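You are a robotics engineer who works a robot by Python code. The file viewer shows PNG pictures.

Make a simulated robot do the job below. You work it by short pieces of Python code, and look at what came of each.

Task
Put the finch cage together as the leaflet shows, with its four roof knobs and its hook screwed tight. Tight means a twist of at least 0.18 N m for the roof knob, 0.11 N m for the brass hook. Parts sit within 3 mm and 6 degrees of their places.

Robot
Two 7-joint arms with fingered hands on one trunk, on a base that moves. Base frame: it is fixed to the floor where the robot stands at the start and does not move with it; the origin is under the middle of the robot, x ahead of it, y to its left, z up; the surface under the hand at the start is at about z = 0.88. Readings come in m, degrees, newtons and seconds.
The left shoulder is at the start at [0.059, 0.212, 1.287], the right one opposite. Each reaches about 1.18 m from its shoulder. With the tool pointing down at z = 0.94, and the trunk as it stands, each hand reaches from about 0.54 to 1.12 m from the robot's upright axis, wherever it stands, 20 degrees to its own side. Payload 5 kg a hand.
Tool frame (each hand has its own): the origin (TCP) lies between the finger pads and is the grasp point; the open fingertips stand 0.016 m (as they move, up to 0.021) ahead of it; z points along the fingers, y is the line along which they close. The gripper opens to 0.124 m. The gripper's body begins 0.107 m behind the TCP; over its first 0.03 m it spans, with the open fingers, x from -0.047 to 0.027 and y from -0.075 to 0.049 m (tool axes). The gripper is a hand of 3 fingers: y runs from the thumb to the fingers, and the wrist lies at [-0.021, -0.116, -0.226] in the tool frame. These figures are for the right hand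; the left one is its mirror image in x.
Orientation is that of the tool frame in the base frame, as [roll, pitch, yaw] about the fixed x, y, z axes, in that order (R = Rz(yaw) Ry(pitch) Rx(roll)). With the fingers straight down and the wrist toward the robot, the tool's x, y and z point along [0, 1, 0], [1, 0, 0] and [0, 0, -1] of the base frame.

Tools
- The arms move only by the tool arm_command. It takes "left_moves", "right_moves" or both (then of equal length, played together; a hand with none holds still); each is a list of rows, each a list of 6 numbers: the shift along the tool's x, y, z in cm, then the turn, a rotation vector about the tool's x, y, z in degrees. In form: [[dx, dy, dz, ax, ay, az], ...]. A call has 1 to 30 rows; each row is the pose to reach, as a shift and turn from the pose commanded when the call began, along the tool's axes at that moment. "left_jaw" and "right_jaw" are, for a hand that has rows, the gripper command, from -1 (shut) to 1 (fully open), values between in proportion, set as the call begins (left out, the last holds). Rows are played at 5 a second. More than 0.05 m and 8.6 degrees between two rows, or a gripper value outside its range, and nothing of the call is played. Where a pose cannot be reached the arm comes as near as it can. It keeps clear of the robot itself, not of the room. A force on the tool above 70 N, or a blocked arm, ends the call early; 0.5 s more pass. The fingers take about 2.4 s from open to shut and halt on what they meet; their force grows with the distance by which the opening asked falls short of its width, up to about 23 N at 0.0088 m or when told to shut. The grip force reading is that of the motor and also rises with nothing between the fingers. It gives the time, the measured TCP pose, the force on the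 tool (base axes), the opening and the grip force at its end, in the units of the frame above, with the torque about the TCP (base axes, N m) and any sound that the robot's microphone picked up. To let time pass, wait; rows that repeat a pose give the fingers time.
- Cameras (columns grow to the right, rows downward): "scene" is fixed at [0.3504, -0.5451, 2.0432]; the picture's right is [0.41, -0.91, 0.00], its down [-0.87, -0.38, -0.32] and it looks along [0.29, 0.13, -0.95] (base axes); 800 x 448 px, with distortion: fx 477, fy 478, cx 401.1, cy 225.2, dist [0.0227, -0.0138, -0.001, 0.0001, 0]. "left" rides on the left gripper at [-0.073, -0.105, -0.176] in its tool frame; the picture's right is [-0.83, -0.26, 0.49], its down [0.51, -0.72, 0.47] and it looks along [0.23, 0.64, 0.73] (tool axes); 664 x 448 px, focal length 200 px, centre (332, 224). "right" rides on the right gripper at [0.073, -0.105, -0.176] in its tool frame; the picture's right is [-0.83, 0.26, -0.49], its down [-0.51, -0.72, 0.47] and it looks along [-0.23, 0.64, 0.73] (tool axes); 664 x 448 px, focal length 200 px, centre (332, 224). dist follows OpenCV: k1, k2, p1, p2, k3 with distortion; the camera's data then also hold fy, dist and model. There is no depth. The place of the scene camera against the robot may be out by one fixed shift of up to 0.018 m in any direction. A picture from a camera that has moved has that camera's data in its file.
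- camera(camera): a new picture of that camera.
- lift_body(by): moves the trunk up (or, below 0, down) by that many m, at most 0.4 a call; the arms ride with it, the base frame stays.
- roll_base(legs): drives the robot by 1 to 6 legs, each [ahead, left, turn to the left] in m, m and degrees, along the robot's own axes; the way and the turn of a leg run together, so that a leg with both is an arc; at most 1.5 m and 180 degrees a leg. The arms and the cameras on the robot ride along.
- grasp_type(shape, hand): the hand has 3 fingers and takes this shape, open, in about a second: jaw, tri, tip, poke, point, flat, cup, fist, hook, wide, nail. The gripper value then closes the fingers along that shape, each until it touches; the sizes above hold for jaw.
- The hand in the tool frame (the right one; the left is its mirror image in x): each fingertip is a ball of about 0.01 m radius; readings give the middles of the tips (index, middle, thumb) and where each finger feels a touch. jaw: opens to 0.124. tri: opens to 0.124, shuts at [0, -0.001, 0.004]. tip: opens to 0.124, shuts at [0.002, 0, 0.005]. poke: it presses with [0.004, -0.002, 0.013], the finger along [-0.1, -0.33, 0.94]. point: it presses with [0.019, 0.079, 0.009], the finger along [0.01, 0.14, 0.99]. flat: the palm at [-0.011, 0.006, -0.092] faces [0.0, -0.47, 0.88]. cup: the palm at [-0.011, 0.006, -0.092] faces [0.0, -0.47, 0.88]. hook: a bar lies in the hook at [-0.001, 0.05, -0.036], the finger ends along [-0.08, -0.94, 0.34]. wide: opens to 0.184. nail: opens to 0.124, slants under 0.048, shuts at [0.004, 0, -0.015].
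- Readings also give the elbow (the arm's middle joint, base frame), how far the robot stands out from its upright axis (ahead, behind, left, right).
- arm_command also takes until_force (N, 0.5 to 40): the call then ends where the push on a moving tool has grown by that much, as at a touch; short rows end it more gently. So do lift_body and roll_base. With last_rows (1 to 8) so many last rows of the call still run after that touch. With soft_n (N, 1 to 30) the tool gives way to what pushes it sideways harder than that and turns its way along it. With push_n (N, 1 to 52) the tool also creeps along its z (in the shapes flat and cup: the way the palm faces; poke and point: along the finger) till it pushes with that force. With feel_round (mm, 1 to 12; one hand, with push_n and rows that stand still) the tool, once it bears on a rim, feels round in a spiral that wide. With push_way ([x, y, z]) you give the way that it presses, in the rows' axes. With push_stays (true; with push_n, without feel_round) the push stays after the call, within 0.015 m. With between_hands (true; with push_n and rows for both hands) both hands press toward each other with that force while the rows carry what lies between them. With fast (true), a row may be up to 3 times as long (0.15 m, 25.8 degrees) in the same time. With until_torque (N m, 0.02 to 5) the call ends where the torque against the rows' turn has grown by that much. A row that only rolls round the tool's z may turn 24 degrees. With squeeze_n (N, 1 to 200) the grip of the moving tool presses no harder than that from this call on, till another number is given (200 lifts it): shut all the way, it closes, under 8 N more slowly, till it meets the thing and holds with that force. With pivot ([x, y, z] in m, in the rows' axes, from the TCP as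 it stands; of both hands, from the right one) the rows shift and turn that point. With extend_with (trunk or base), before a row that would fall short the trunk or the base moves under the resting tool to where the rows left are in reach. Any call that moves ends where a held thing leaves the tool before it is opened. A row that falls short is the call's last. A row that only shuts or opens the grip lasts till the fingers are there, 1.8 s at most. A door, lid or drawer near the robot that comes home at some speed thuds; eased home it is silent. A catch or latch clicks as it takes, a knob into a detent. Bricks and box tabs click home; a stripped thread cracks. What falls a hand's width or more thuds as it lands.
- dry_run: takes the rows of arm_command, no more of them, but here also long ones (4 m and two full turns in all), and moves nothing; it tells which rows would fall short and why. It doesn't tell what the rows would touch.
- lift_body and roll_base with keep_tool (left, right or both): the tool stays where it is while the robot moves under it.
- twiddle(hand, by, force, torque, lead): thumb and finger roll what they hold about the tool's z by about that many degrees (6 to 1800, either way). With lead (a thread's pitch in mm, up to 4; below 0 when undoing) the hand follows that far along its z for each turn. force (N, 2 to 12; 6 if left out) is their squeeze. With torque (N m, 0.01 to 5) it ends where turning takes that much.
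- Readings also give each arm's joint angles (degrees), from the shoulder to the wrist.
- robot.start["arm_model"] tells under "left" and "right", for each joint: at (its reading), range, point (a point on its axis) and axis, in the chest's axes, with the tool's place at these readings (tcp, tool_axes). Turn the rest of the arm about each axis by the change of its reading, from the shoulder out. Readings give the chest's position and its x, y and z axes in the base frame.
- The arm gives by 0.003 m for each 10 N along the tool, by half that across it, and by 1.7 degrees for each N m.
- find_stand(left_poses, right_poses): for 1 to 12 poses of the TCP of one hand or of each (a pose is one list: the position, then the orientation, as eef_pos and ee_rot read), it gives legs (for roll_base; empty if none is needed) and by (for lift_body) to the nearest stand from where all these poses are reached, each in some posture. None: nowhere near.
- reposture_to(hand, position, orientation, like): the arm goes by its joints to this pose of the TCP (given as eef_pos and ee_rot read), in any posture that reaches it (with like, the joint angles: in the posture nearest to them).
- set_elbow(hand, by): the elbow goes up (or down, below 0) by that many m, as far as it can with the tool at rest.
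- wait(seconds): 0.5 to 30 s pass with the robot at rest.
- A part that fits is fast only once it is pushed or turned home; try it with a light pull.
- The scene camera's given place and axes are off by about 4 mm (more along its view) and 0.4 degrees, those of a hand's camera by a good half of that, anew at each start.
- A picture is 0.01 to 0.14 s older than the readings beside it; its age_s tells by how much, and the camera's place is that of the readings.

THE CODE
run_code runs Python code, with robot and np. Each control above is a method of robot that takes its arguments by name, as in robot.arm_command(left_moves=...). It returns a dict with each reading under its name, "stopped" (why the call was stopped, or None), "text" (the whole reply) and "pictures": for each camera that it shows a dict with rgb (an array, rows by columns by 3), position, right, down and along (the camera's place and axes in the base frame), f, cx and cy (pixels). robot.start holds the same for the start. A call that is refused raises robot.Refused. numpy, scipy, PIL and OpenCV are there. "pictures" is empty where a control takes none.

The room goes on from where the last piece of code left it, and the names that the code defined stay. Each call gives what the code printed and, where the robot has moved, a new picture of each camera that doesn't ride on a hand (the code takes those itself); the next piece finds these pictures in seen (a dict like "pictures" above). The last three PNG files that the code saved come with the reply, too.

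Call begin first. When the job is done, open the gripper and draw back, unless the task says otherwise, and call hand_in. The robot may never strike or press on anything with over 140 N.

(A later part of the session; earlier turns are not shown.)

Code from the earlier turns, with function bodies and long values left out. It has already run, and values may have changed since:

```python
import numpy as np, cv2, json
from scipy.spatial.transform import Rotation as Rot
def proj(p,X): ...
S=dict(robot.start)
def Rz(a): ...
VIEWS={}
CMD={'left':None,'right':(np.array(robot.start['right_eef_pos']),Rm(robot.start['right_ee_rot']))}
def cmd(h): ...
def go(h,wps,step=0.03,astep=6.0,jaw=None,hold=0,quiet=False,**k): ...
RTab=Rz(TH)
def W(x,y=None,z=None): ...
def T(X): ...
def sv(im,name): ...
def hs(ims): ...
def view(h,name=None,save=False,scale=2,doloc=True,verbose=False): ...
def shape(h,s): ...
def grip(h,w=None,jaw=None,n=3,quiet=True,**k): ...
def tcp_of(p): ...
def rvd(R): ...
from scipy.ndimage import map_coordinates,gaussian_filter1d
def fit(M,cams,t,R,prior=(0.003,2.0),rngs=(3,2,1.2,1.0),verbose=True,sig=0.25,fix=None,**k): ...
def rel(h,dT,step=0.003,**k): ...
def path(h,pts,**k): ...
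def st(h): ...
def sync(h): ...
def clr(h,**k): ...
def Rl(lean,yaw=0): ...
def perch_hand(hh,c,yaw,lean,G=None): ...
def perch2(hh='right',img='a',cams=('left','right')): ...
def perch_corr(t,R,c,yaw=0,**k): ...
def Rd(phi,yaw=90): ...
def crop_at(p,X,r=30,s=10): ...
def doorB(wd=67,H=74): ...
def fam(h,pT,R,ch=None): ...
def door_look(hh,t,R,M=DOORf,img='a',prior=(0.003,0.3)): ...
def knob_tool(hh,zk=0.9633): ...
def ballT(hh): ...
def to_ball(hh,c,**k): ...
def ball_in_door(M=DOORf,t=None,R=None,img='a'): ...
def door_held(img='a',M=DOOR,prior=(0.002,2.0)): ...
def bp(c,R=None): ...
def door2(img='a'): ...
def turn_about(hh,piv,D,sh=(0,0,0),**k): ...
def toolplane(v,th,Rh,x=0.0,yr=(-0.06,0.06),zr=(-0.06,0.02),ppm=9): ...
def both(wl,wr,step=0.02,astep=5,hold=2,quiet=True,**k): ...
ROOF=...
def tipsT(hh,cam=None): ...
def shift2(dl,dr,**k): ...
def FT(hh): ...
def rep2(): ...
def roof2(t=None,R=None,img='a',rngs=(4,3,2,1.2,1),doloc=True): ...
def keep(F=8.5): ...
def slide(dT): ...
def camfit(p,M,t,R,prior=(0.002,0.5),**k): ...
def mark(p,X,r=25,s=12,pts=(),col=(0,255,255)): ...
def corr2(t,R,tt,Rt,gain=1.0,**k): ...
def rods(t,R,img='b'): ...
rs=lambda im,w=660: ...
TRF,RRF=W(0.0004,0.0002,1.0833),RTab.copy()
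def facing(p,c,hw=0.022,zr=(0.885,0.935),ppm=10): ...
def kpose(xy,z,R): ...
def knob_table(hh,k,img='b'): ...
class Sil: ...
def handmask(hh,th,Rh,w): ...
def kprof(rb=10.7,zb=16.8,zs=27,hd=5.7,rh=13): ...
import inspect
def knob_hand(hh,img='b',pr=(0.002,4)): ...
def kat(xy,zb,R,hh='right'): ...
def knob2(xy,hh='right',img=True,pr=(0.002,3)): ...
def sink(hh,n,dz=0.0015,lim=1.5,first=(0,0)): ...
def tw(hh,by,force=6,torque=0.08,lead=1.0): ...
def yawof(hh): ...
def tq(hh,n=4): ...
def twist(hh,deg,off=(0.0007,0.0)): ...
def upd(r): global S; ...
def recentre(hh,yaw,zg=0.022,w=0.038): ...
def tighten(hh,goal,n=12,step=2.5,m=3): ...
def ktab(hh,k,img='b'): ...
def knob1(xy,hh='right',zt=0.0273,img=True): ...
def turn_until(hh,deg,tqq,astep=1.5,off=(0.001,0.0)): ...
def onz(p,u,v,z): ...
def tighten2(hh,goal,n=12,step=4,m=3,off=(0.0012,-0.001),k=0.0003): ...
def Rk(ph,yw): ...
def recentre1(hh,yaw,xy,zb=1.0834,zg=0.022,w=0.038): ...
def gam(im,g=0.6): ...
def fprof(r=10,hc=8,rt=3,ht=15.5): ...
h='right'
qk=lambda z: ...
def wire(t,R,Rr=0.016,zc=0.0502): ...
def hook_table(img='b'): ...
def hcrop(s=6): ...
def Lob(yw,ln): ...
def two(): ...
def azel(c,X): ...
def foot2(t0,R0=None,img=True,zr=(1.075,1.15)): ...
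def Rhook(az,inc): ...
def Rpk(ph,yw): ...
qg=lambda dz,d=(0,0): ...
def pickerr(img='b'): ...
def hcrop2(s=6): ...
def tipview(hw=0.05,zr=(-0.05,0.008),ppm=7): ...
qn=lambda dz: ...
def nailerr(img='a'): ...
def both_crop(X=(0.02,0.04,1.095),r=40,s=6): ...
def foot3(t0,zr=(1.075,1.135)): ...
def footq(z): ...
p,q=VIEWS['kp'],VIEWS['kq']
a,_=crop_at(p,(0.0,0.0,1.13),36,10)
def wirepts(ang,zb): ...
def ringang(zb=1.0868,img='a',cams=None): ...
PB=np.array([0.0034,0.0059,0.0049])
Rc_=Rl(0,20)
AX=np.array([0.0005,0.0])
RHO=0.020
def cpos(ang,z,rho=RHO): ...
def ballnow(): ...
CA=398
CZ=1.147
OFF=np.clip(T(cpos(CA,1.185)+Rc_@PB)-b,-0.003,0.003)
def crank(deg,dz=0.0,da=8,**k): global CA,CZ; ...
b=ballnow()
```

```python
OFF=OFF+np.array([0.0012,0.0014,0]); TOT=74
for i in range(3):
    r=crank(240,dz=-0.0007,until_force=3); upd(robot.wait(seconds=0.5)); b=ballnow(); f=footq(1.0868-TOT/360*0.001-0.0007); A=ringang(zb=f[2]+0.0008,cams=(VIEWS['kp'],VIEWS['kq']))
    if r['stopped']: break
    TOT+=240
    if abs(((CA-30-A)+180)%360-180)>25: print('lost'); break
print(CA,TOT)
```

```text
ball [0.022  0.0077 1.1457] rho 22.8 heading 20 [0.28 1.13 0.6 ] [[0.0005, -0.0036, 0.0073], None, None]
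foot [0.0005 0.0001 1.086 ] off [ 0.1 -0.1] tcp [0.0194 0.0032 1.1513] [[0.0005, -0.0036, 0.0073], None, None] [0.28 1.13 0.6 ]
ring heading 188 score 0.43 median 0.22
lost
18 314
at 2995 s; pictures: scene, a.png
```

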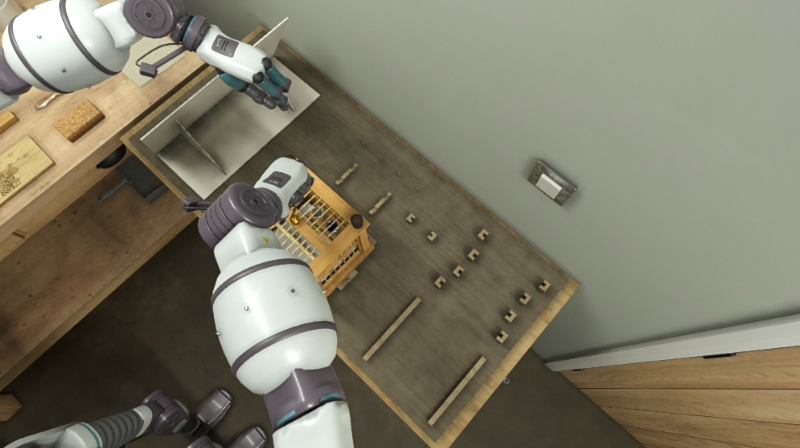

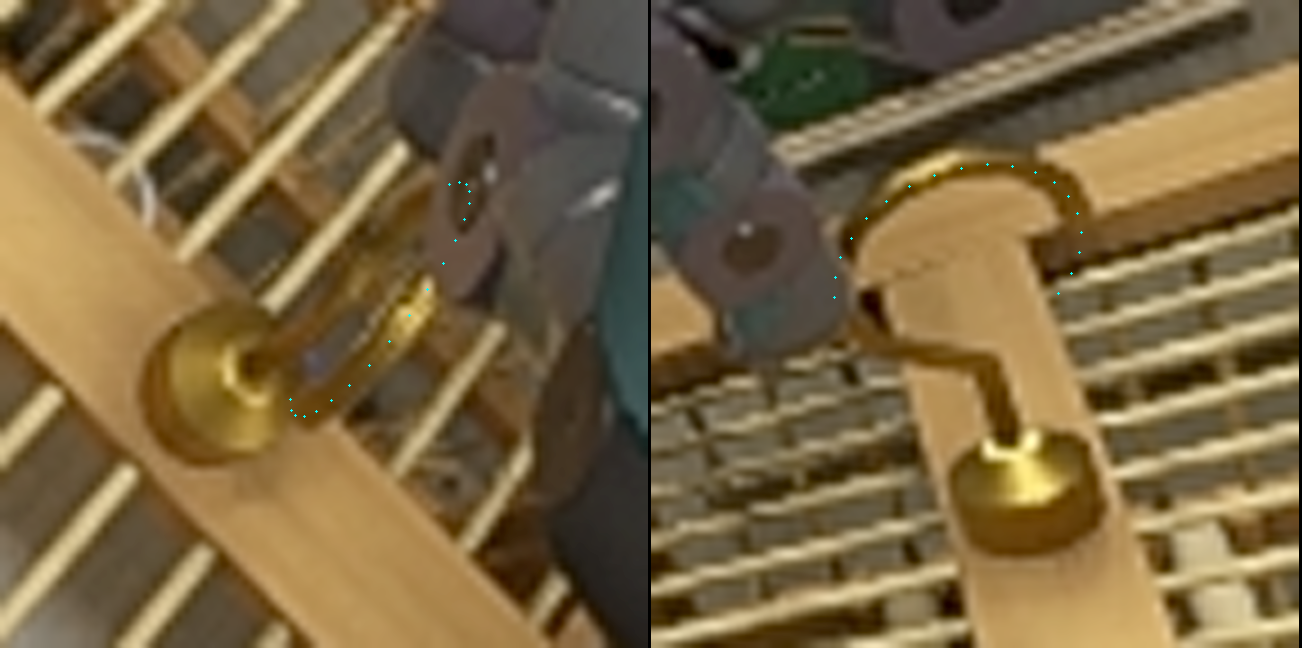

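```python
RHO=0.0175
def cpos(ang,z): return W(np.r_[AX+RHO*np.array([np.cos(np.radians(ang)),np.sin(np.radians(ang))]),z]+OFF)-Rc_@PB
OFF=OFF+np.array([-0.0005,-0.0003,0])
for i in range(2):
    r=crank(240,dz=-0.0007,until_force=3); upd(robot.wait(seconds=0.5)); b=ballnow(); f=footq(1.0868-TOT/360*0.001-0.0007); A=ringang(zb=f[2]+0.0008,cams=(VIEWS['kp'],VIEWS['kq']))
    if r['stopped']: break
    TOT+=240
    if abs(((CA-30-A)+90)%180-90)>25: print('lost'); break
print(CA,TOT)
```

```text
!! stopped in row 20 (right hand) the force on the tool changed by as much as was asked; the commanded pose now lies on the row's line, as far along as the tool got
t=2999.5 stop=stopped in row 20 (right hand): the force on the tool changed by as much as was asked; the commanded pose now lies on the row's line, as far along as the tool got pos=[0.5339, -0.2133, 1.1483] rot=[179.7, 0.1, 91.4] F=[-0.8, 1.6, 0.2] T=[0.01, -0.01, 0.0] w=0.0002 gf=0.1
   > right joints allow a turn about the tool's z of: [130.0, -210.0]
   > stopped in row 20 (right hand): the force on the tool changed by as much as was asked; the commanded pose now lies on the row's line, as far along as the tool got
   err [ -5.5 -26.6  -3.9] [-0.09 -0.3  -0.12]
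ball [-0.0117 -0.0134  1.1461] rho 18.1 heading 228 [ 0.07 -0.43 -0.32] None
foot [0.0005 0.     1.0856] off [ 0.1 -0.2] tcp [-0.0102 -0.0186  1.1504] None [ 0.07 -0.43 -0.32]
ring heading 188 score 0.51 median 0.18
18 314
at 3000 s; pictures: scene, a.png
```

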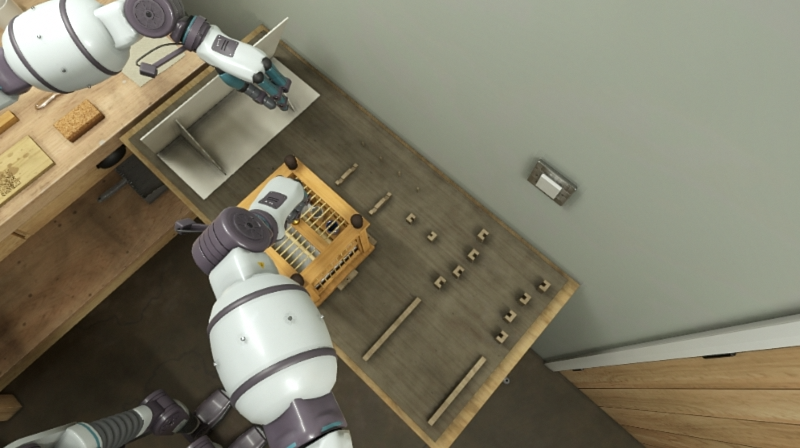

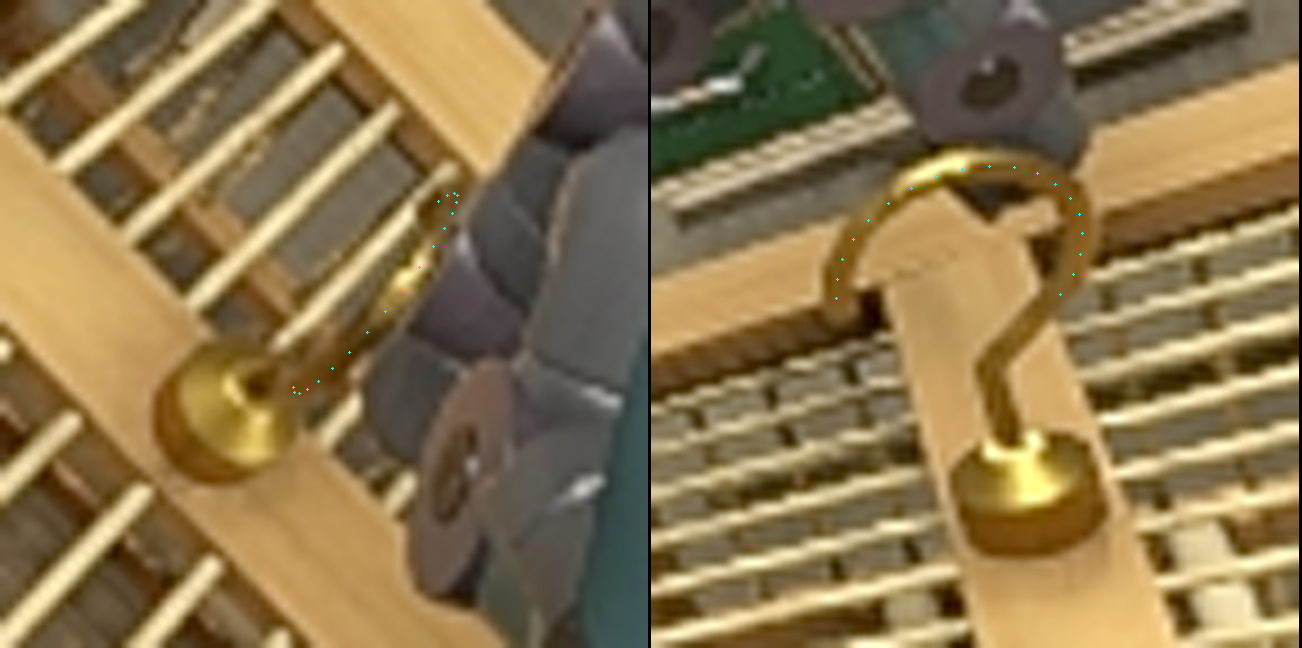

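```python
CA=228; CZ=1.146; TOT=480; sync(h)
for i in range(3):
    r=crank(150,dz=-0.0004,until_force=4.5); upd(robot.wait(seconds=0.5)); b=ballnow(); f=footq(1.0868-TOT/360*0.001-0.0004); A=ringang(zb=f[2]+0.0008,cams=(VIEWS['kp'],VIEWS['kq']))
    if r['stopped']: break
    TOT+=150
    if abs(((CA-35-A)+90)%180-90)>25 or np.linalg.norm(FT(h))>2.3: print('check'); break
print(CA,TOT)
```

```text
ball [0.0034 0.0177 1.1516] rho 18.0 heading 81 [-0.78  0.55  0.13] [[-0.0032, 0.0053, 0.0122], None, None]
foot [0.0004 0.     1.0853] off [ 0.  -0.2] tcp [0.0026 0.0134 1.1558] [[-0.0032, 0.0053, 0.0122], None, None] [-0.78  0.55  0.13]
ring heading 50 score 0.22 median 0.09
   !! stopped in row 12 (right hand) the force on the tool changed by as much as was asked; the commanded pose now lies on the row's line, as far along as the tool got
t=3007.6 stop=stopped in row 12 (right hand): the force on the tool changed by as much as was asked; the commanded pose now lies on the row's line, as far along as the tool got pos=[0.566, -0.2102, 1.1533] rot=[-179.7, 0.0, 91.7] F=[4.8, 0.2, -0.9] T=[-0.03, 0.02, -0.05] w=0.0002 gf=0.0
   > right_touch: [[0.0067, -0.0153, 0.0013], -, -]
   > right joints allow a turn about the tool's z of: [150.0, -200.0]
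   > stopped in row 12 (right hand): the force on the tool changed by as much as was asked; the commanded pose now lies on the row's line, as far along as the tool got
   err [18.1  9.3  1.5] [-0.01  0.3   0.18]
ball [ 0.0103 -0.0009  1.1539] rho 9.9 heading 355 [3.06 0.99 0.12] [[0.0057, -0.0141, 0.0014], None, None]
foot [ 0.0005 -0.      1.0847] off [ 0.1 -0.2] tcp [ 0.0189 -0.0043  1.1549] [[0.0057, -0.0141, 0.0014], None, None] [3.06 0.99 0.12]
ring heading 290 score 0.38 median 0.2
78 630
at 3008 s; pictures: scene, a.png
```

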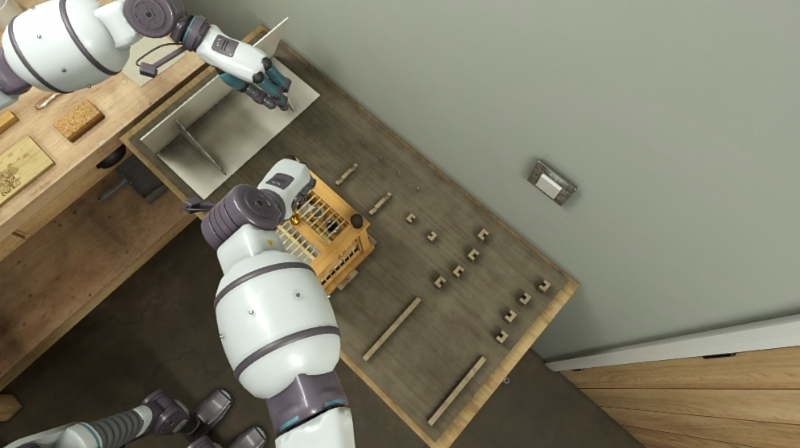

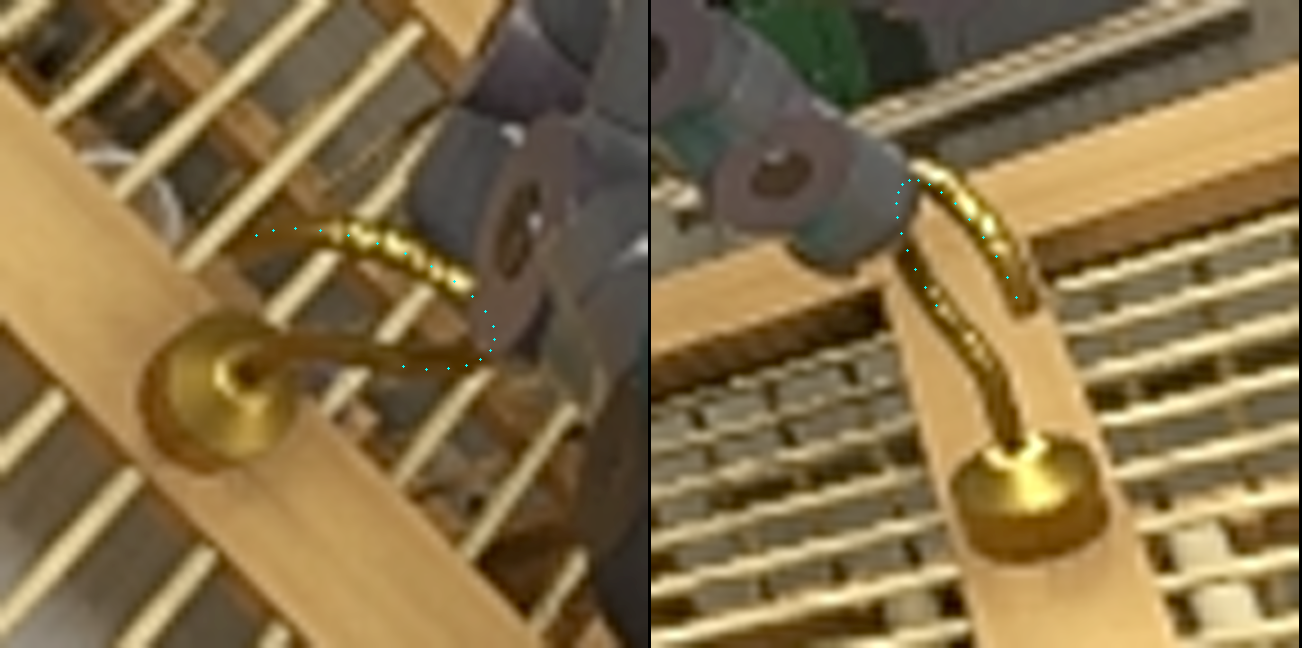

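```python
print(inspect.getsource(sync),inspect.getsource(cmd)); print(S['right_fingertips'],S['right_shape'],S['right_gripper_width'])
r=upd(robot.arm_command(right_moves=[[0,0.3,0,0,0,0],[0,0.6,0,0,0,0],[0,0.9,0,0,0,0],[0,0.9,0,0,0,0],[0,0.9,0,0,0,0]])); CMD[h]=None
print(S['right_fingertips'],FT(h)); b=ballnow()
sv(tipview(0.08,(-0.11,0.03),5),'b')
```

```text
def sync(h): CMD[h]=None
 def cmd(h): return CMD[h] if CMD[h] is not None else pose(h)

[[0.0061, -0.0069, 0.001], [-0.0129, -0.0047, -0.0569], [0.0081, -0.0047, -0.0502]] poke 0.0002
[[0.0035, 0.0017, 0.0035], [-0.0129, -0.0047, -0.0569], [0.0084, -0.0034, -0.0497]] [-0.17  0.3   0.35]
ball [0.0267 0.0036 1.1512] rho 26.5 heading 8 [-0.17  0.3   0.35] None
at 3009 s; pictures: scene, b.png
```

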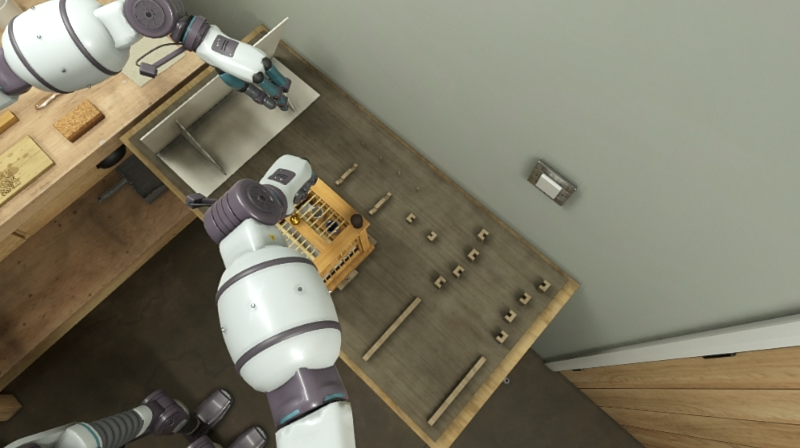

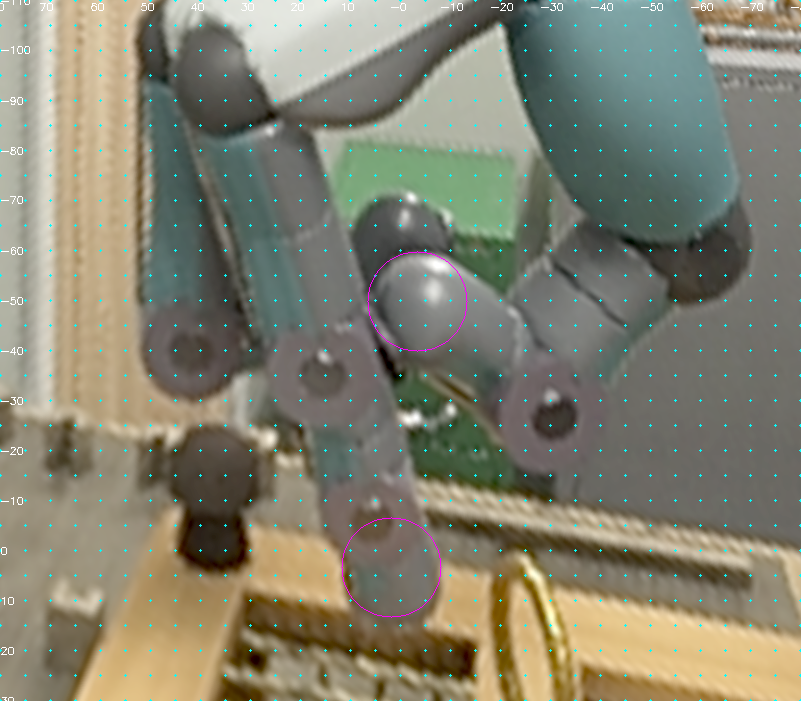

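```python
PB=np.array(S['right_fingertips'][0]); RHO=0.019; CA=360+5; CZ=1.143; TOT=738
def recal():
    global OFF
    for i in range(2):
        go(h,[(cpos(CA,CZ),Rc_)],step=0.003,hold=3,quiet=True); b=ballnow()
        want=np.r_[AX+RHO*np.array([np.cos(np.radians(CA)),np.sin(np.radians(CA))]),CZ]; d=want-b
        if np.abs(d).max()<0.0008: break
        OFF=OFF+np.clip(d,-0.005,0.005)
    print('OFF',OFF.round(4))
tc,Rc0=cmd(h); OFF=np.zeros(3); OFF=T(tc+Rc_@PB)-b; print(OFF)
recal()
for i in range(3):
    r=crank(110,dz=-0.0002,until_force=5); upd(robot.wait(seconds=0.5)); b=ballnow(); f=footq(1.0843); A=ringang(zb=f[2]+0.0008,cams=(VIEWS['kp'],VIEWS['kq'])); print(S['right_fingertips'][0])
    if r['stopped']: break
    if abs(((CA-35-A)+90)%180-90)>25 or np.linalg.norm(FT(h))>2.3: print('check'); break
print(CA)
```

```text
[ 0.0007  0.0009 -0.0008]
ball [0.019  0.0019 1.1434] rho 18.6 heading 6 [-0.13  0.28  0.02] None
OFF [ 0.0007  0.0009 -0.0008]
ball [-0.0067 -0.0181  1.1418] rho 19.4 heading 248 [ 1.13 -0.74  0.31] [[0.0128, -0.0009, 0.0023], None, None]
foot [0.0006 0.     1.0846] off [ 0.2 -0.2] tcp [-0.0048 -0.0219  1.1454] [[0.0128, -0.0009, 0.0023], None, None] [ 1.13 -0.74  0.31]
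ring heading 208 score 0.48 median 0.19
[0.0042, -0.0004, 0.0036]
ball [-0.0168  0.0119  1.1432] rho 21.0 heading 146 [-1.26  0.4   0.51] [[0.001, 0.0107, 0.0023], None, None]
foot [0.0005 0.0002 1.0843] off [ 0.1 -0. ] tcp [-0.0165  0.0075  1.1471] [[0.001, 0.0107, 0.0023], None, None] [-1.26  0.4   0.51]
ring heading 108 score 0.32 median 0.08
[0.0042, 0.0012, 0.0038]
ball [0.0152 0.012  1.1431] rho 19.0 heading 39 [0.63 1.13 0.11] [[-0.0027, -0.0022, 0.0041], None, None]
foot [ 0.0005 -0.0002  1.0838] off [ 0.1 -0.4] tcp [0.0154 0.007  1.1458] [[-0.0027, -0.0022, 0.0041], None, None] [0.63 1.13 0.11]
ring heading 188 score 0.39 median 0.16
[0.0048, 0.0016, 0.0027]
35
at 3022 s; pictures: scene, a.png
```

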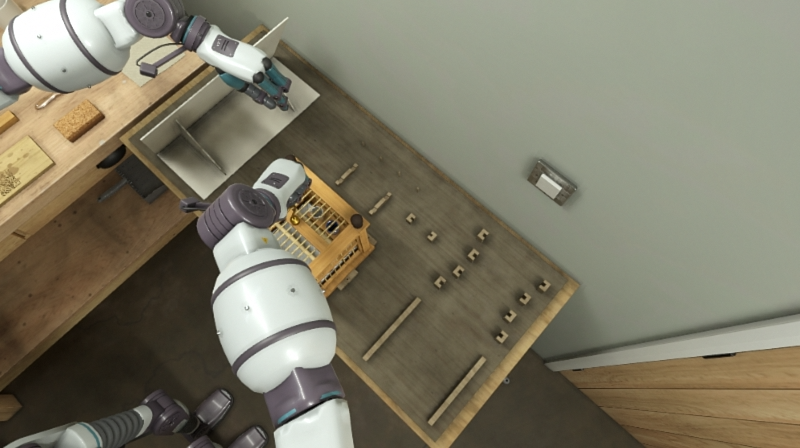

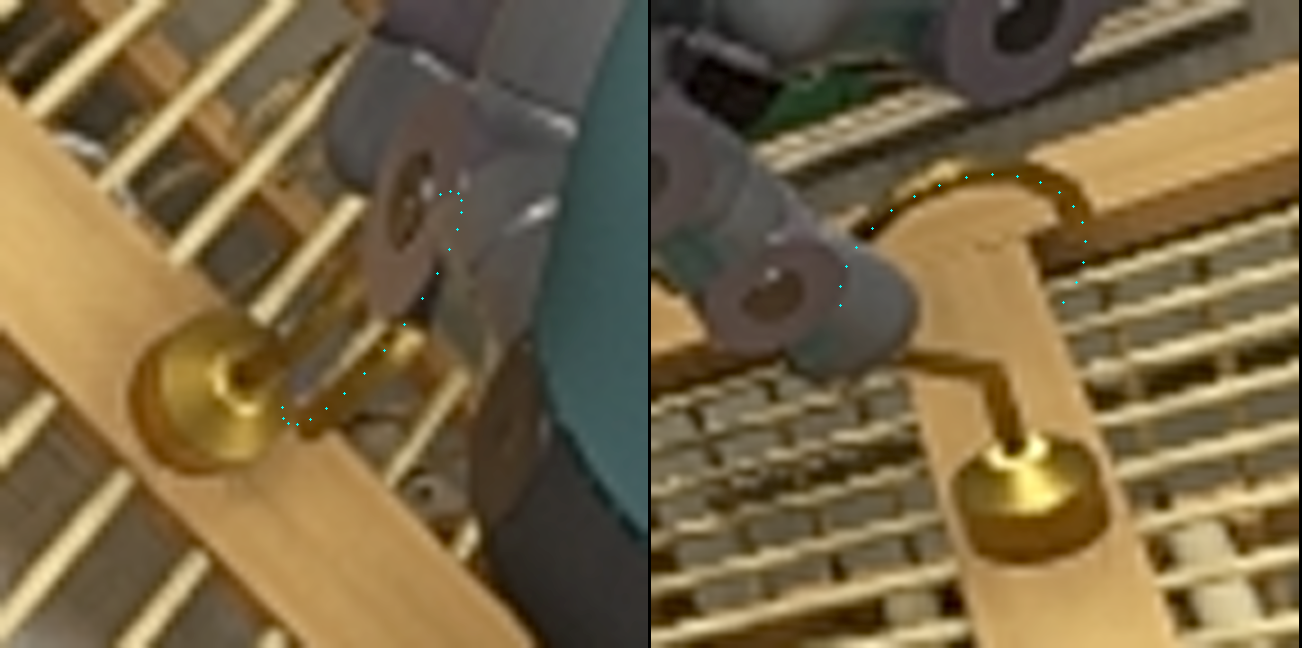

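```python
for i in range(8):
    r=crank(25,until_force=5,da=5); upd(robot.wait(seconds=0.7)); b=ballnow()
    if r['stopped'] or np.linalg.norm(FT(h))>2.6: break
f=footq(1.0836); A=ringang(zb=f[2]+0.0008,cams=(VIEWS['kp'],VIEWS['kq'])); print(CA,S['right_fingertips'][0])
```

```text
ball [0.0095 0.0046 1.1438] rho 10.1 heading 27 [-0.6   5.07 -1.55] [[0.0005, -0.0104, -0.0035], None, None]
foot [0.0005 0.0001 1.084 ] off [ 0.1 -0.1] tcp [0.0184 0.0012 1.1453] [[0.0005, -0.0104, -0.0035], None, None] [-0.6   5.07 -1.55]
ring heading 154 score 0.31 median 0.14
10 [0.0063, -0.0071, 0.0015]
at 3025 s; pictures: scene, a.png
```

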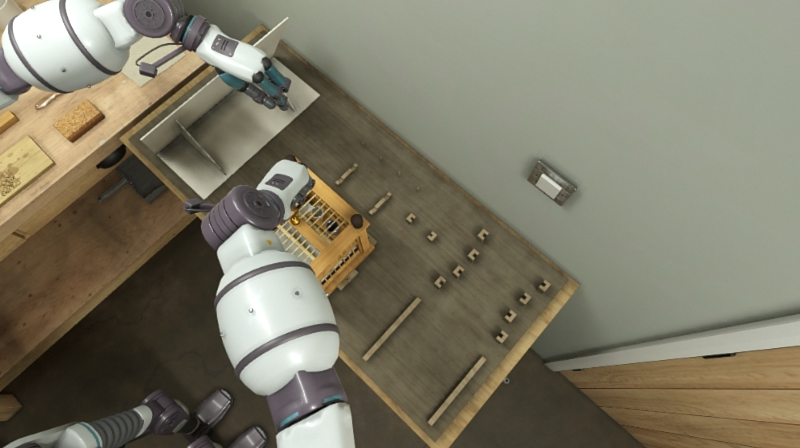

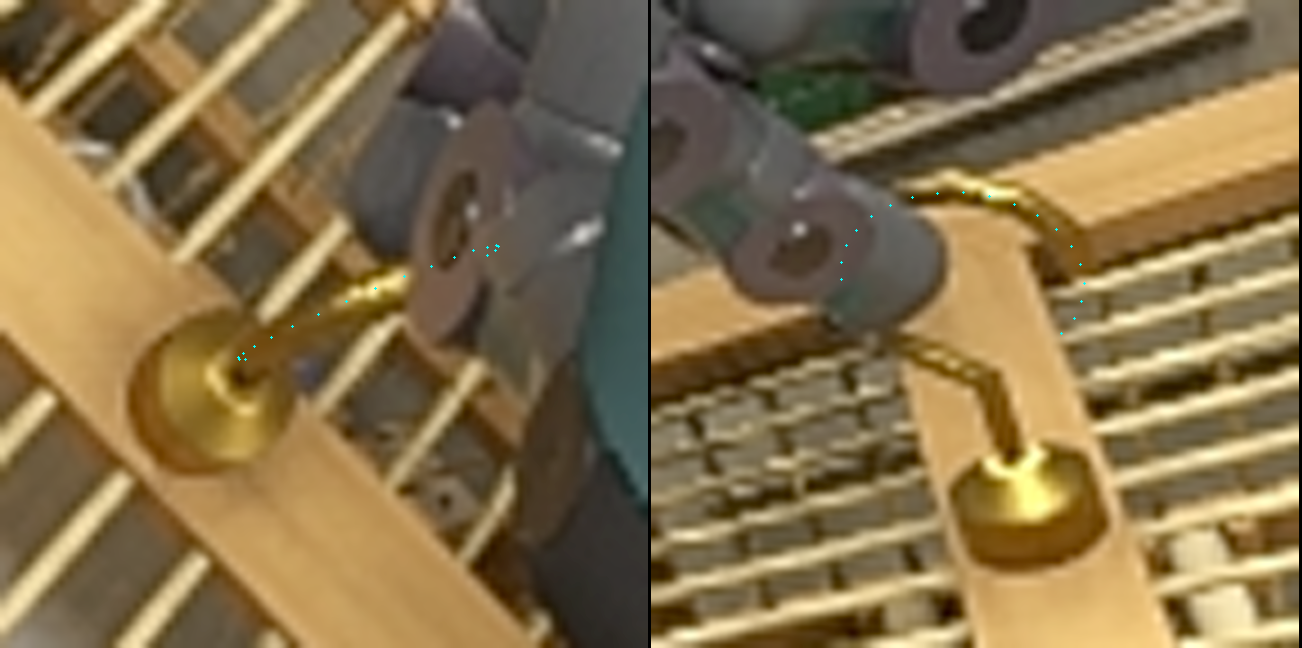

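```python
rel(h,(0.001,0.010,0),step=0.002,quiet=True,hold=3); print(FT(h),S['right_fingertips'][0])
rel(h,(0.003,0.004,0.0),step=0.002,quiet=True,hold=2); print(FT(h),S['right_fingertips'][0],S.get('right_touch'))
rel(h,(0,0,0.075),step=0.008,quiet=True,until_force=3); 
shape(h,'tip'); grip(h,0.014,n=10); print(S['right_fingertips'],S['right_gripper_width'])
path(h,[((0.02,-0.02,1.21),Rl(0,45))],step=0.01,astep=4,hold=3)
f=footq(1.0836); A=ringang(zb=f[2]+0.0008,cams=(VIEWS['kp'],VIEWS['kq']))
q=view('left'); t_,R_=fit(ROOF,[q],TRF,RRF,prior=(0.003,1.0)); print(T(t_),rvd(RTab.T@R_),q.get('nloc'))
```

```text
[0.03 0.16 0.09] [0.0041, 0.0008, 0.0038]
[-0.25 -0.21  0.22] [0.0046, 0.0011, 0.0041] None
[[0.0034, 0.0169, 0.0068], [-0.0129, -0.0047, -0.0569], [0.0001, -0.0183, 0.0037]] 0.0115
foot [0.0005 0.0002 1.0841] off [0.1 0. ] tcp [ 0.0194 -0.0207  1.2105] None [-0.17  0.13 -0.05]
ring heading 336 score 0.61 median 0.29
  fit n [460] med 0.11 d [-0.1 -0.8 -0.5] [0.02 0.04 0.1 ] sd [0.04 0.1  0.09] [0.04 0.05 0.02]
[ 0.0003 -0.0006  1.0828] [0.0157 0.0427 0.1022] 3
at 3039 s; pictures: scene, a.png
```

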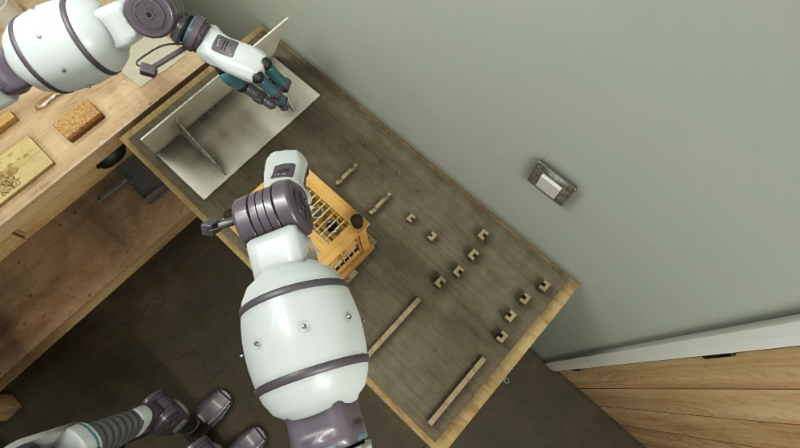

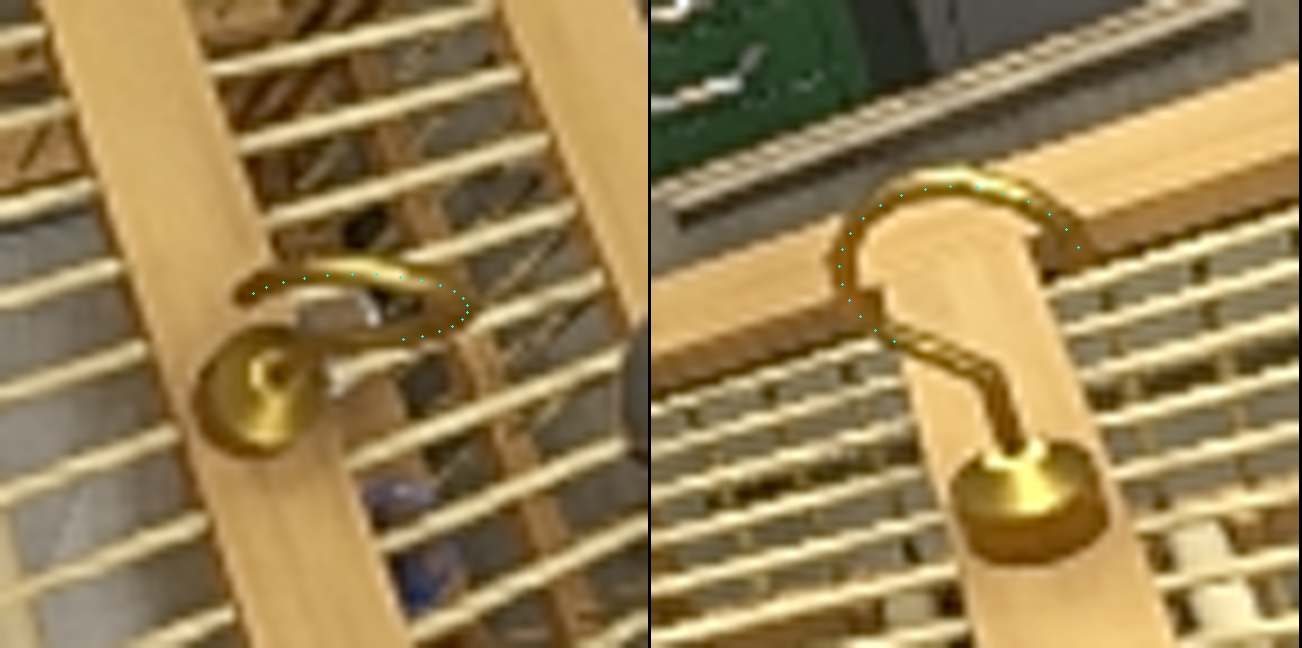

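```python
st('right'); st('left'); print(S['right_fingertips'])
p,q=two(); print(T(tcp_of(p)[0]))
ringang(1.084,cams=(p,q))
sv(hs([gam(p['rgb'],0.8),gam(q['rgb'],0.8)]),'b')
```

```text
right [ 0.0192 -0.0202  1.2094] elbow [-0.29 -0.49  1.44] [107.4, 40.2, -95.5, 100.9, 85.6, -53.6, 19.7] w 0.0115
left [0.1386 0.1703 1.1923] elbow [-0.32  0.53  1.3 ] [84.1, 44.1, -68.8, 75.3, 117.6, -52.8, -47.5] w 0.0119
[[0.0034, 0.0169, 0.0068], [-0.0129, -0.0047, -0.0569], [0.0001, -0.0183, 0.0037]]
[ 0.0194 -0.0207  1.2105]
ring heading 336 score 0.64 median 0.3
at 3039 s; pictures: a.png, b.png
```

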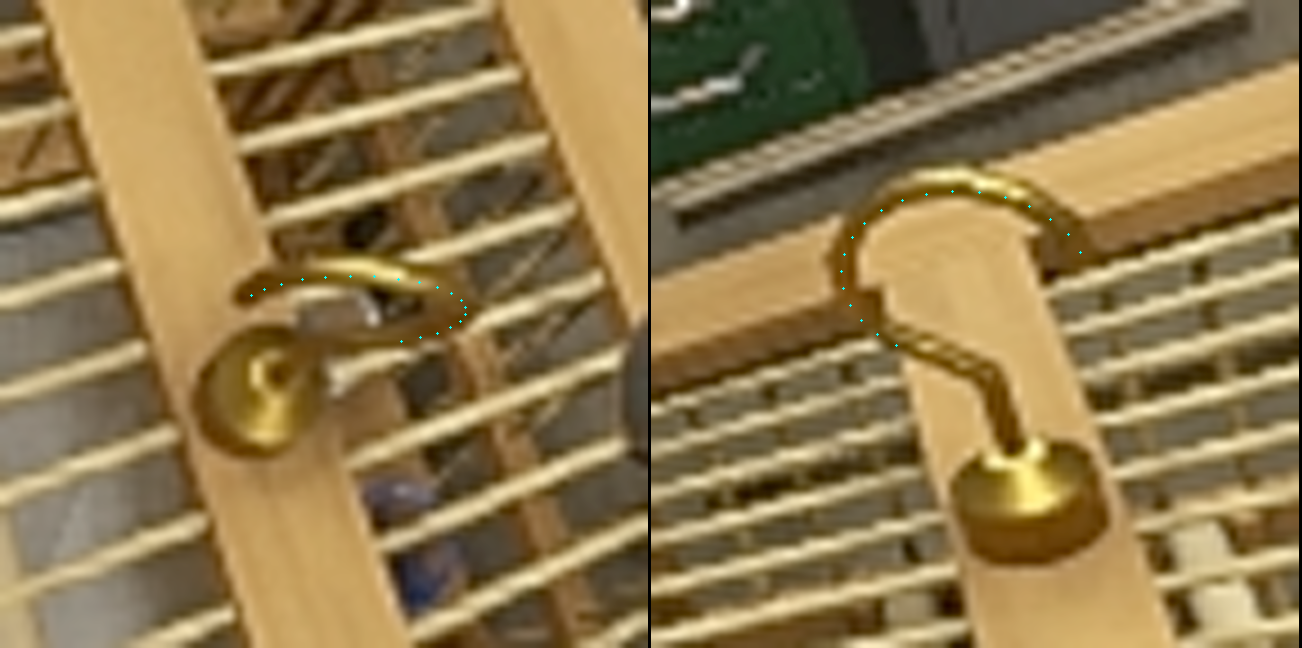

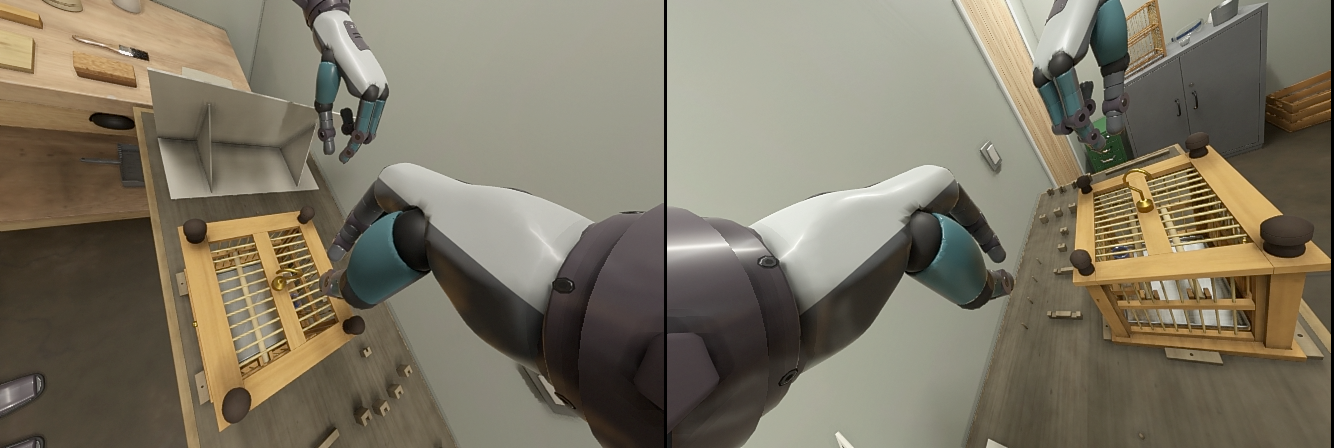

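```python
h='right'
ft=np.array(S['right_fingertips']); mid=(ft[0]+ft[2])/2; print(mid)
R=Rl(0,66)
def over(z,R,xy=(0.0005,0.0)): return T(W(xy[0],xy[1],z)-R@mid)
path(h,[(over(1.20,R),R),(over(1.172,R),R)],step=0.012,astep=4)
p,q=two(); th,Rh=tcp_of(p); ft=np.array(S['right_fingertips']); print('mid',T(th+Rh@(ft[0]+ft[2])/2),tq(h)); clr(h)
a,_=crop_at(q,(0,0,1.14),50,6); b,_=crop_at(p,(0,0,1.13),50,6); sv(hs([gam(a,0.8),gam(b,0.8)]),'a')
```

```text
[ 0.0017 -0.0007  0.0052]
mid [-0.0002  0.0002  1.1741] (array([-0.002, -0.003, -0.02 ]), array([0.1, 0.2, 0. ]))
  clear right [(0.157, 'palm', 'knobFL'), (0.166, 'palm', 'roof'), (0.17, 'palm', 'knobNL')] camself 0.082
at 3043 s; pictures: scene, a.png
```

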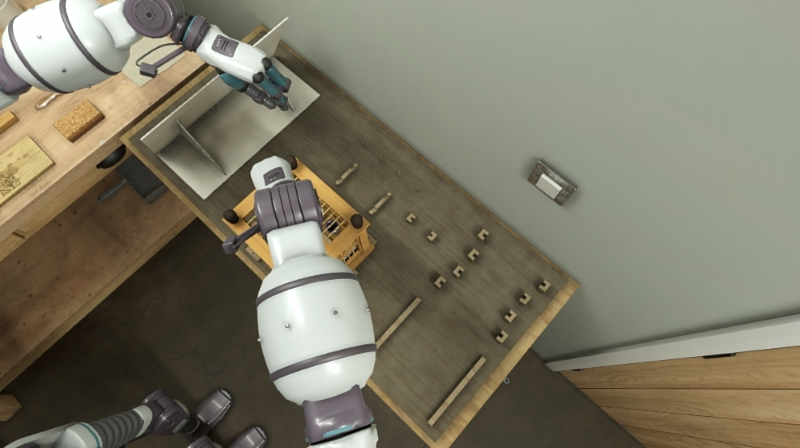

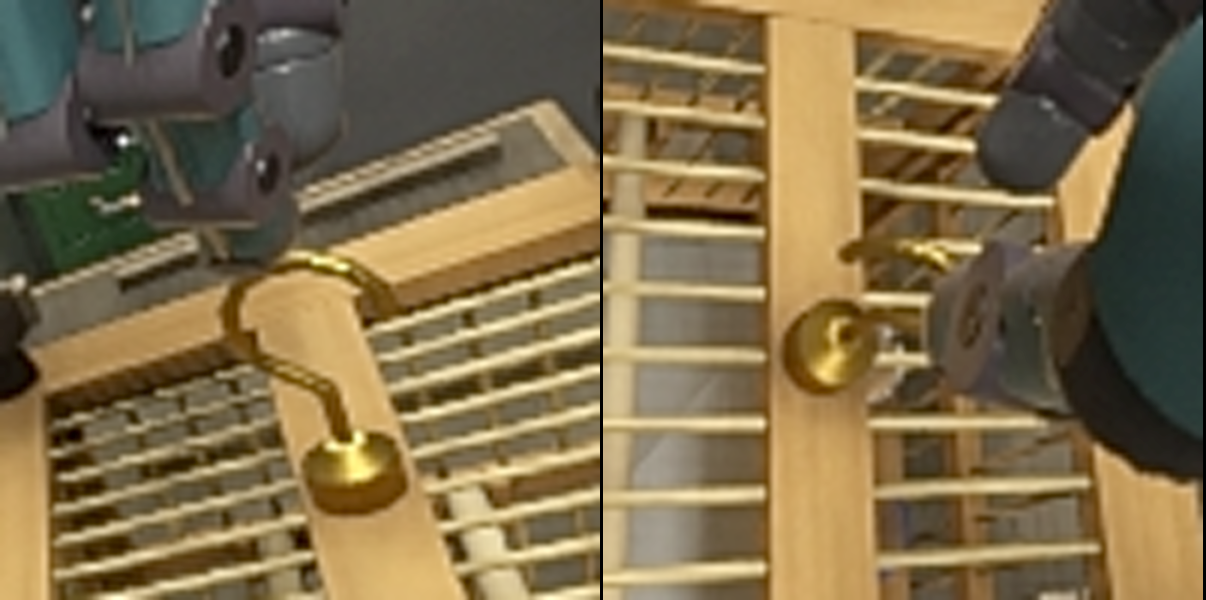

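```python
print(tq(h,10))
rel(h,(0.0006,-0.0002,-0.029),step=0.004,quiet=True,hold=2,until_force=2.5)
p,q=two(); th,Rh=tcp_of(p); ft=np.array(S['right_fingertips']); print('mid',T(th+Rh@(ft[0]+ft[2])/2),tq(h,8),S.get('right_touch'))
a,_=crop_at(q,(0,0,1.14),50,6); b,_=crop_at(p,(0,0,1.13),50,6); sv(hs([gam(a,0.8),gam(b,0.8)]),'a')
```

```text
(array([ 0.008, -0.002, -0.012]), array([ 0.1,  0.1, -0.1]))
mid [ 0.0005 -0.001   1.1435] (array([0.002, 0.003, 0.011]), array([-0.,  0., -0.])) None
at 3054 s; pictures: scene, a.png
```

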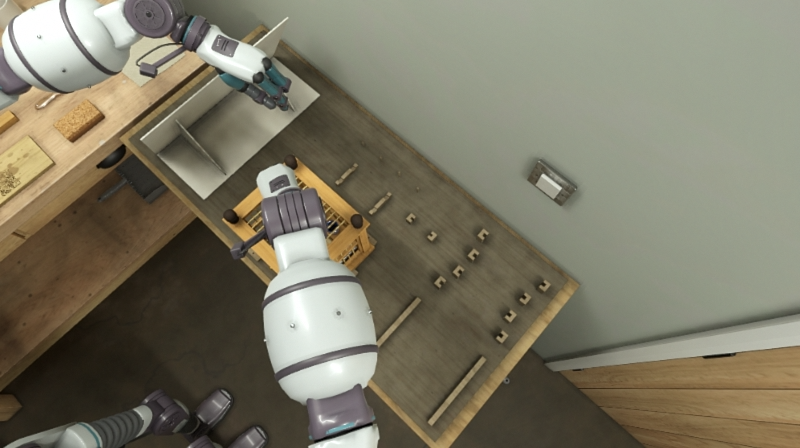

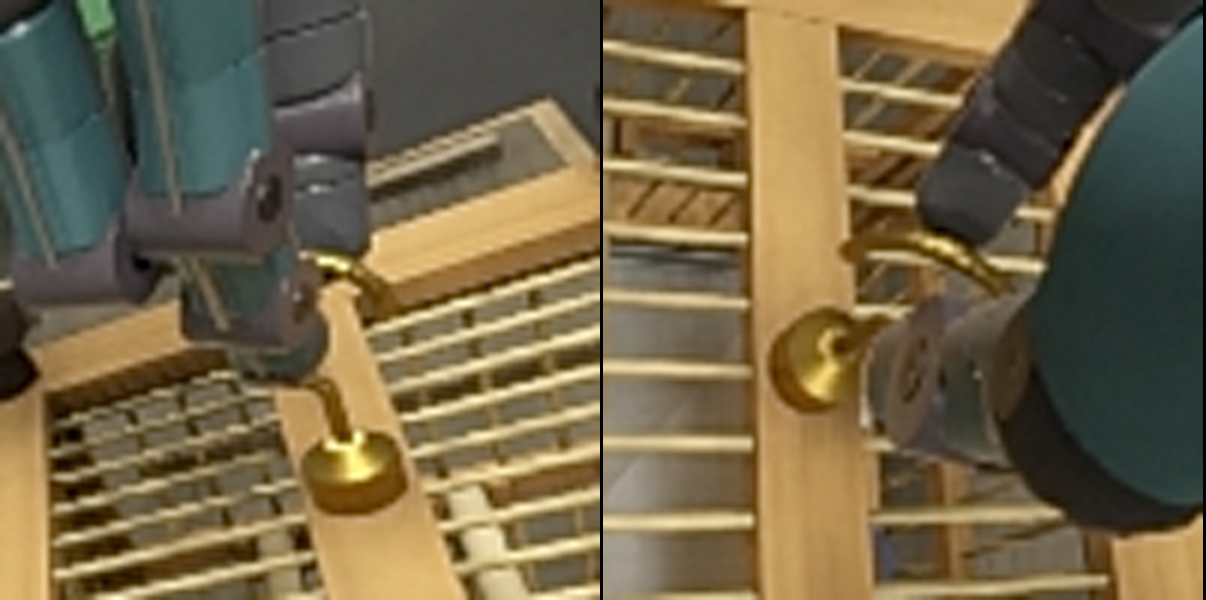

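```python
rel(h,(0,0.0008,0.001),quiet=True,hold=2)
def fork(goal,n=12,step=4,m=3,k=0.00015,fmax=6):
    for i in range(n):
        f=FT(h); tc,Rc=cmd(h); piv=tc+Rc@np.array([mid[0],mid[1],0]); D=Rot.from_rotvec(np.radians([0,0,-step])).as_matrix()
        sh=RTab@np.clip(np.array([f[0],f[1],f[2]*0.5])*k,-0.0008,0.0008)
        r=go(h,[(piv+D@(tc-piv)+sh,D@Rc)],astep=1.5,hold=2,quiet=True)
        for k_,v_ in r.items():
            if 'sound' in k_ and v_: print(k_,v_)
        v=[(RTab.T@S[h+'_ft_torque'])[2]]
        for j in range(m):
            upd(robot.wait(seconds=0.5)); v.append((RTab.T@S[h+'_ft_torque'])[2])
        f=FT(h); ft=S[h+'_fingertips']
        print(i,yawof(h),np.round(v,2),round(np.mean(v),3),np.round(f,1),S[h+'_gripper_width'],S[h+'_grip_force'],S.get(h+'_touch'),ft[0],ft[2])
        if np.mean(v)>=goal or np.linalg.norm(f)>fmax: break
    return np.mean(v)
fork(0.06,n=9,step=6,m=1)
p,q=two(); th,Rh=tcp_of(p); ft=np.array(S['right_fingertips']); print('mid',T(th+Rh@(ft[0]+ft[2])/2))
a,_=crop_at(q,(0,0,1.14),50,6); b,_=crop_at(p,(0,0,1.13),50,6); sv(hs([gam(a,0.8),gam(b,0.8)]),'a')
```

```text
0 60.3 [0.02 0.02] 0.02 [-0.1 -0.1  0.4] 0.0115 0.0 None [0.0034, 0.0169, 0.0068] [0.0001, -0.0183, 0.0037]
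1 54.0 [0.02 0.  ] 0.01 [-0.2 -0.1  0.1] 0.0115 0.1 None [0.0034, 0.0169, 0.0068] [0.0001, -0.0183, 0.0037]
2 48.2 [0.01 0.  ] 0.005 [-0.   0.3  0.2] 0.0115 0.0 None [0.0034, 0.0169, 0.0068] [0.0001, -0.0183, 0.0037]
3 42.0 [-0.02  0.01] -0.005 [-0.2  0.  -0.5] 0.0115 0.1 None [0.0034, 0.0169, 0.0068] [0.0001, -0.0183, 0.0037]
4 36.1 [0.05 0.  ] 0.025 [ 0.3 -0.1 -0.1] 0.0115 0.1 None [0.0034, 0.0169, 0.0068] [0.0001, -0.0183, 0.0037]
5 30.2 [ 0.   -0.01] -0.005 [-0.4  0.4 -0.2] 0.0115 0.0 None [0.0034, 0.0169, 0.0068] [0.0001, -0.0183, 0.0037]
6 23.8 [-0.03 -0.01] -0.02 [-0.2 -0.3 -0.2] 0.0115 0.1 None [0.0034, 0.0169, 0.0068] [0.0001, -0.0183, 0.0037]
7 18.1 [ 0.   -0.02] -0.01 [-0.1 -0.2  0.1] 0.0115 0.0 None [0.0034, 0.0169, 0.0068] [0.0001, -0.0183, 0.0037]
8 11.9 [0.01 0.02] 0.015 [-0.5 -0.6 -0.5] 0.0129 0.0 [None, None, [0.0069, -0.0106, 0.0053]] [0.0034, 0.0169, 0.0068] [0.0002, -0.0181, 0.0043]
mid [-0.0003 -0.0002  1.1451]
at 3071 s; pictures: scene, a.png
```

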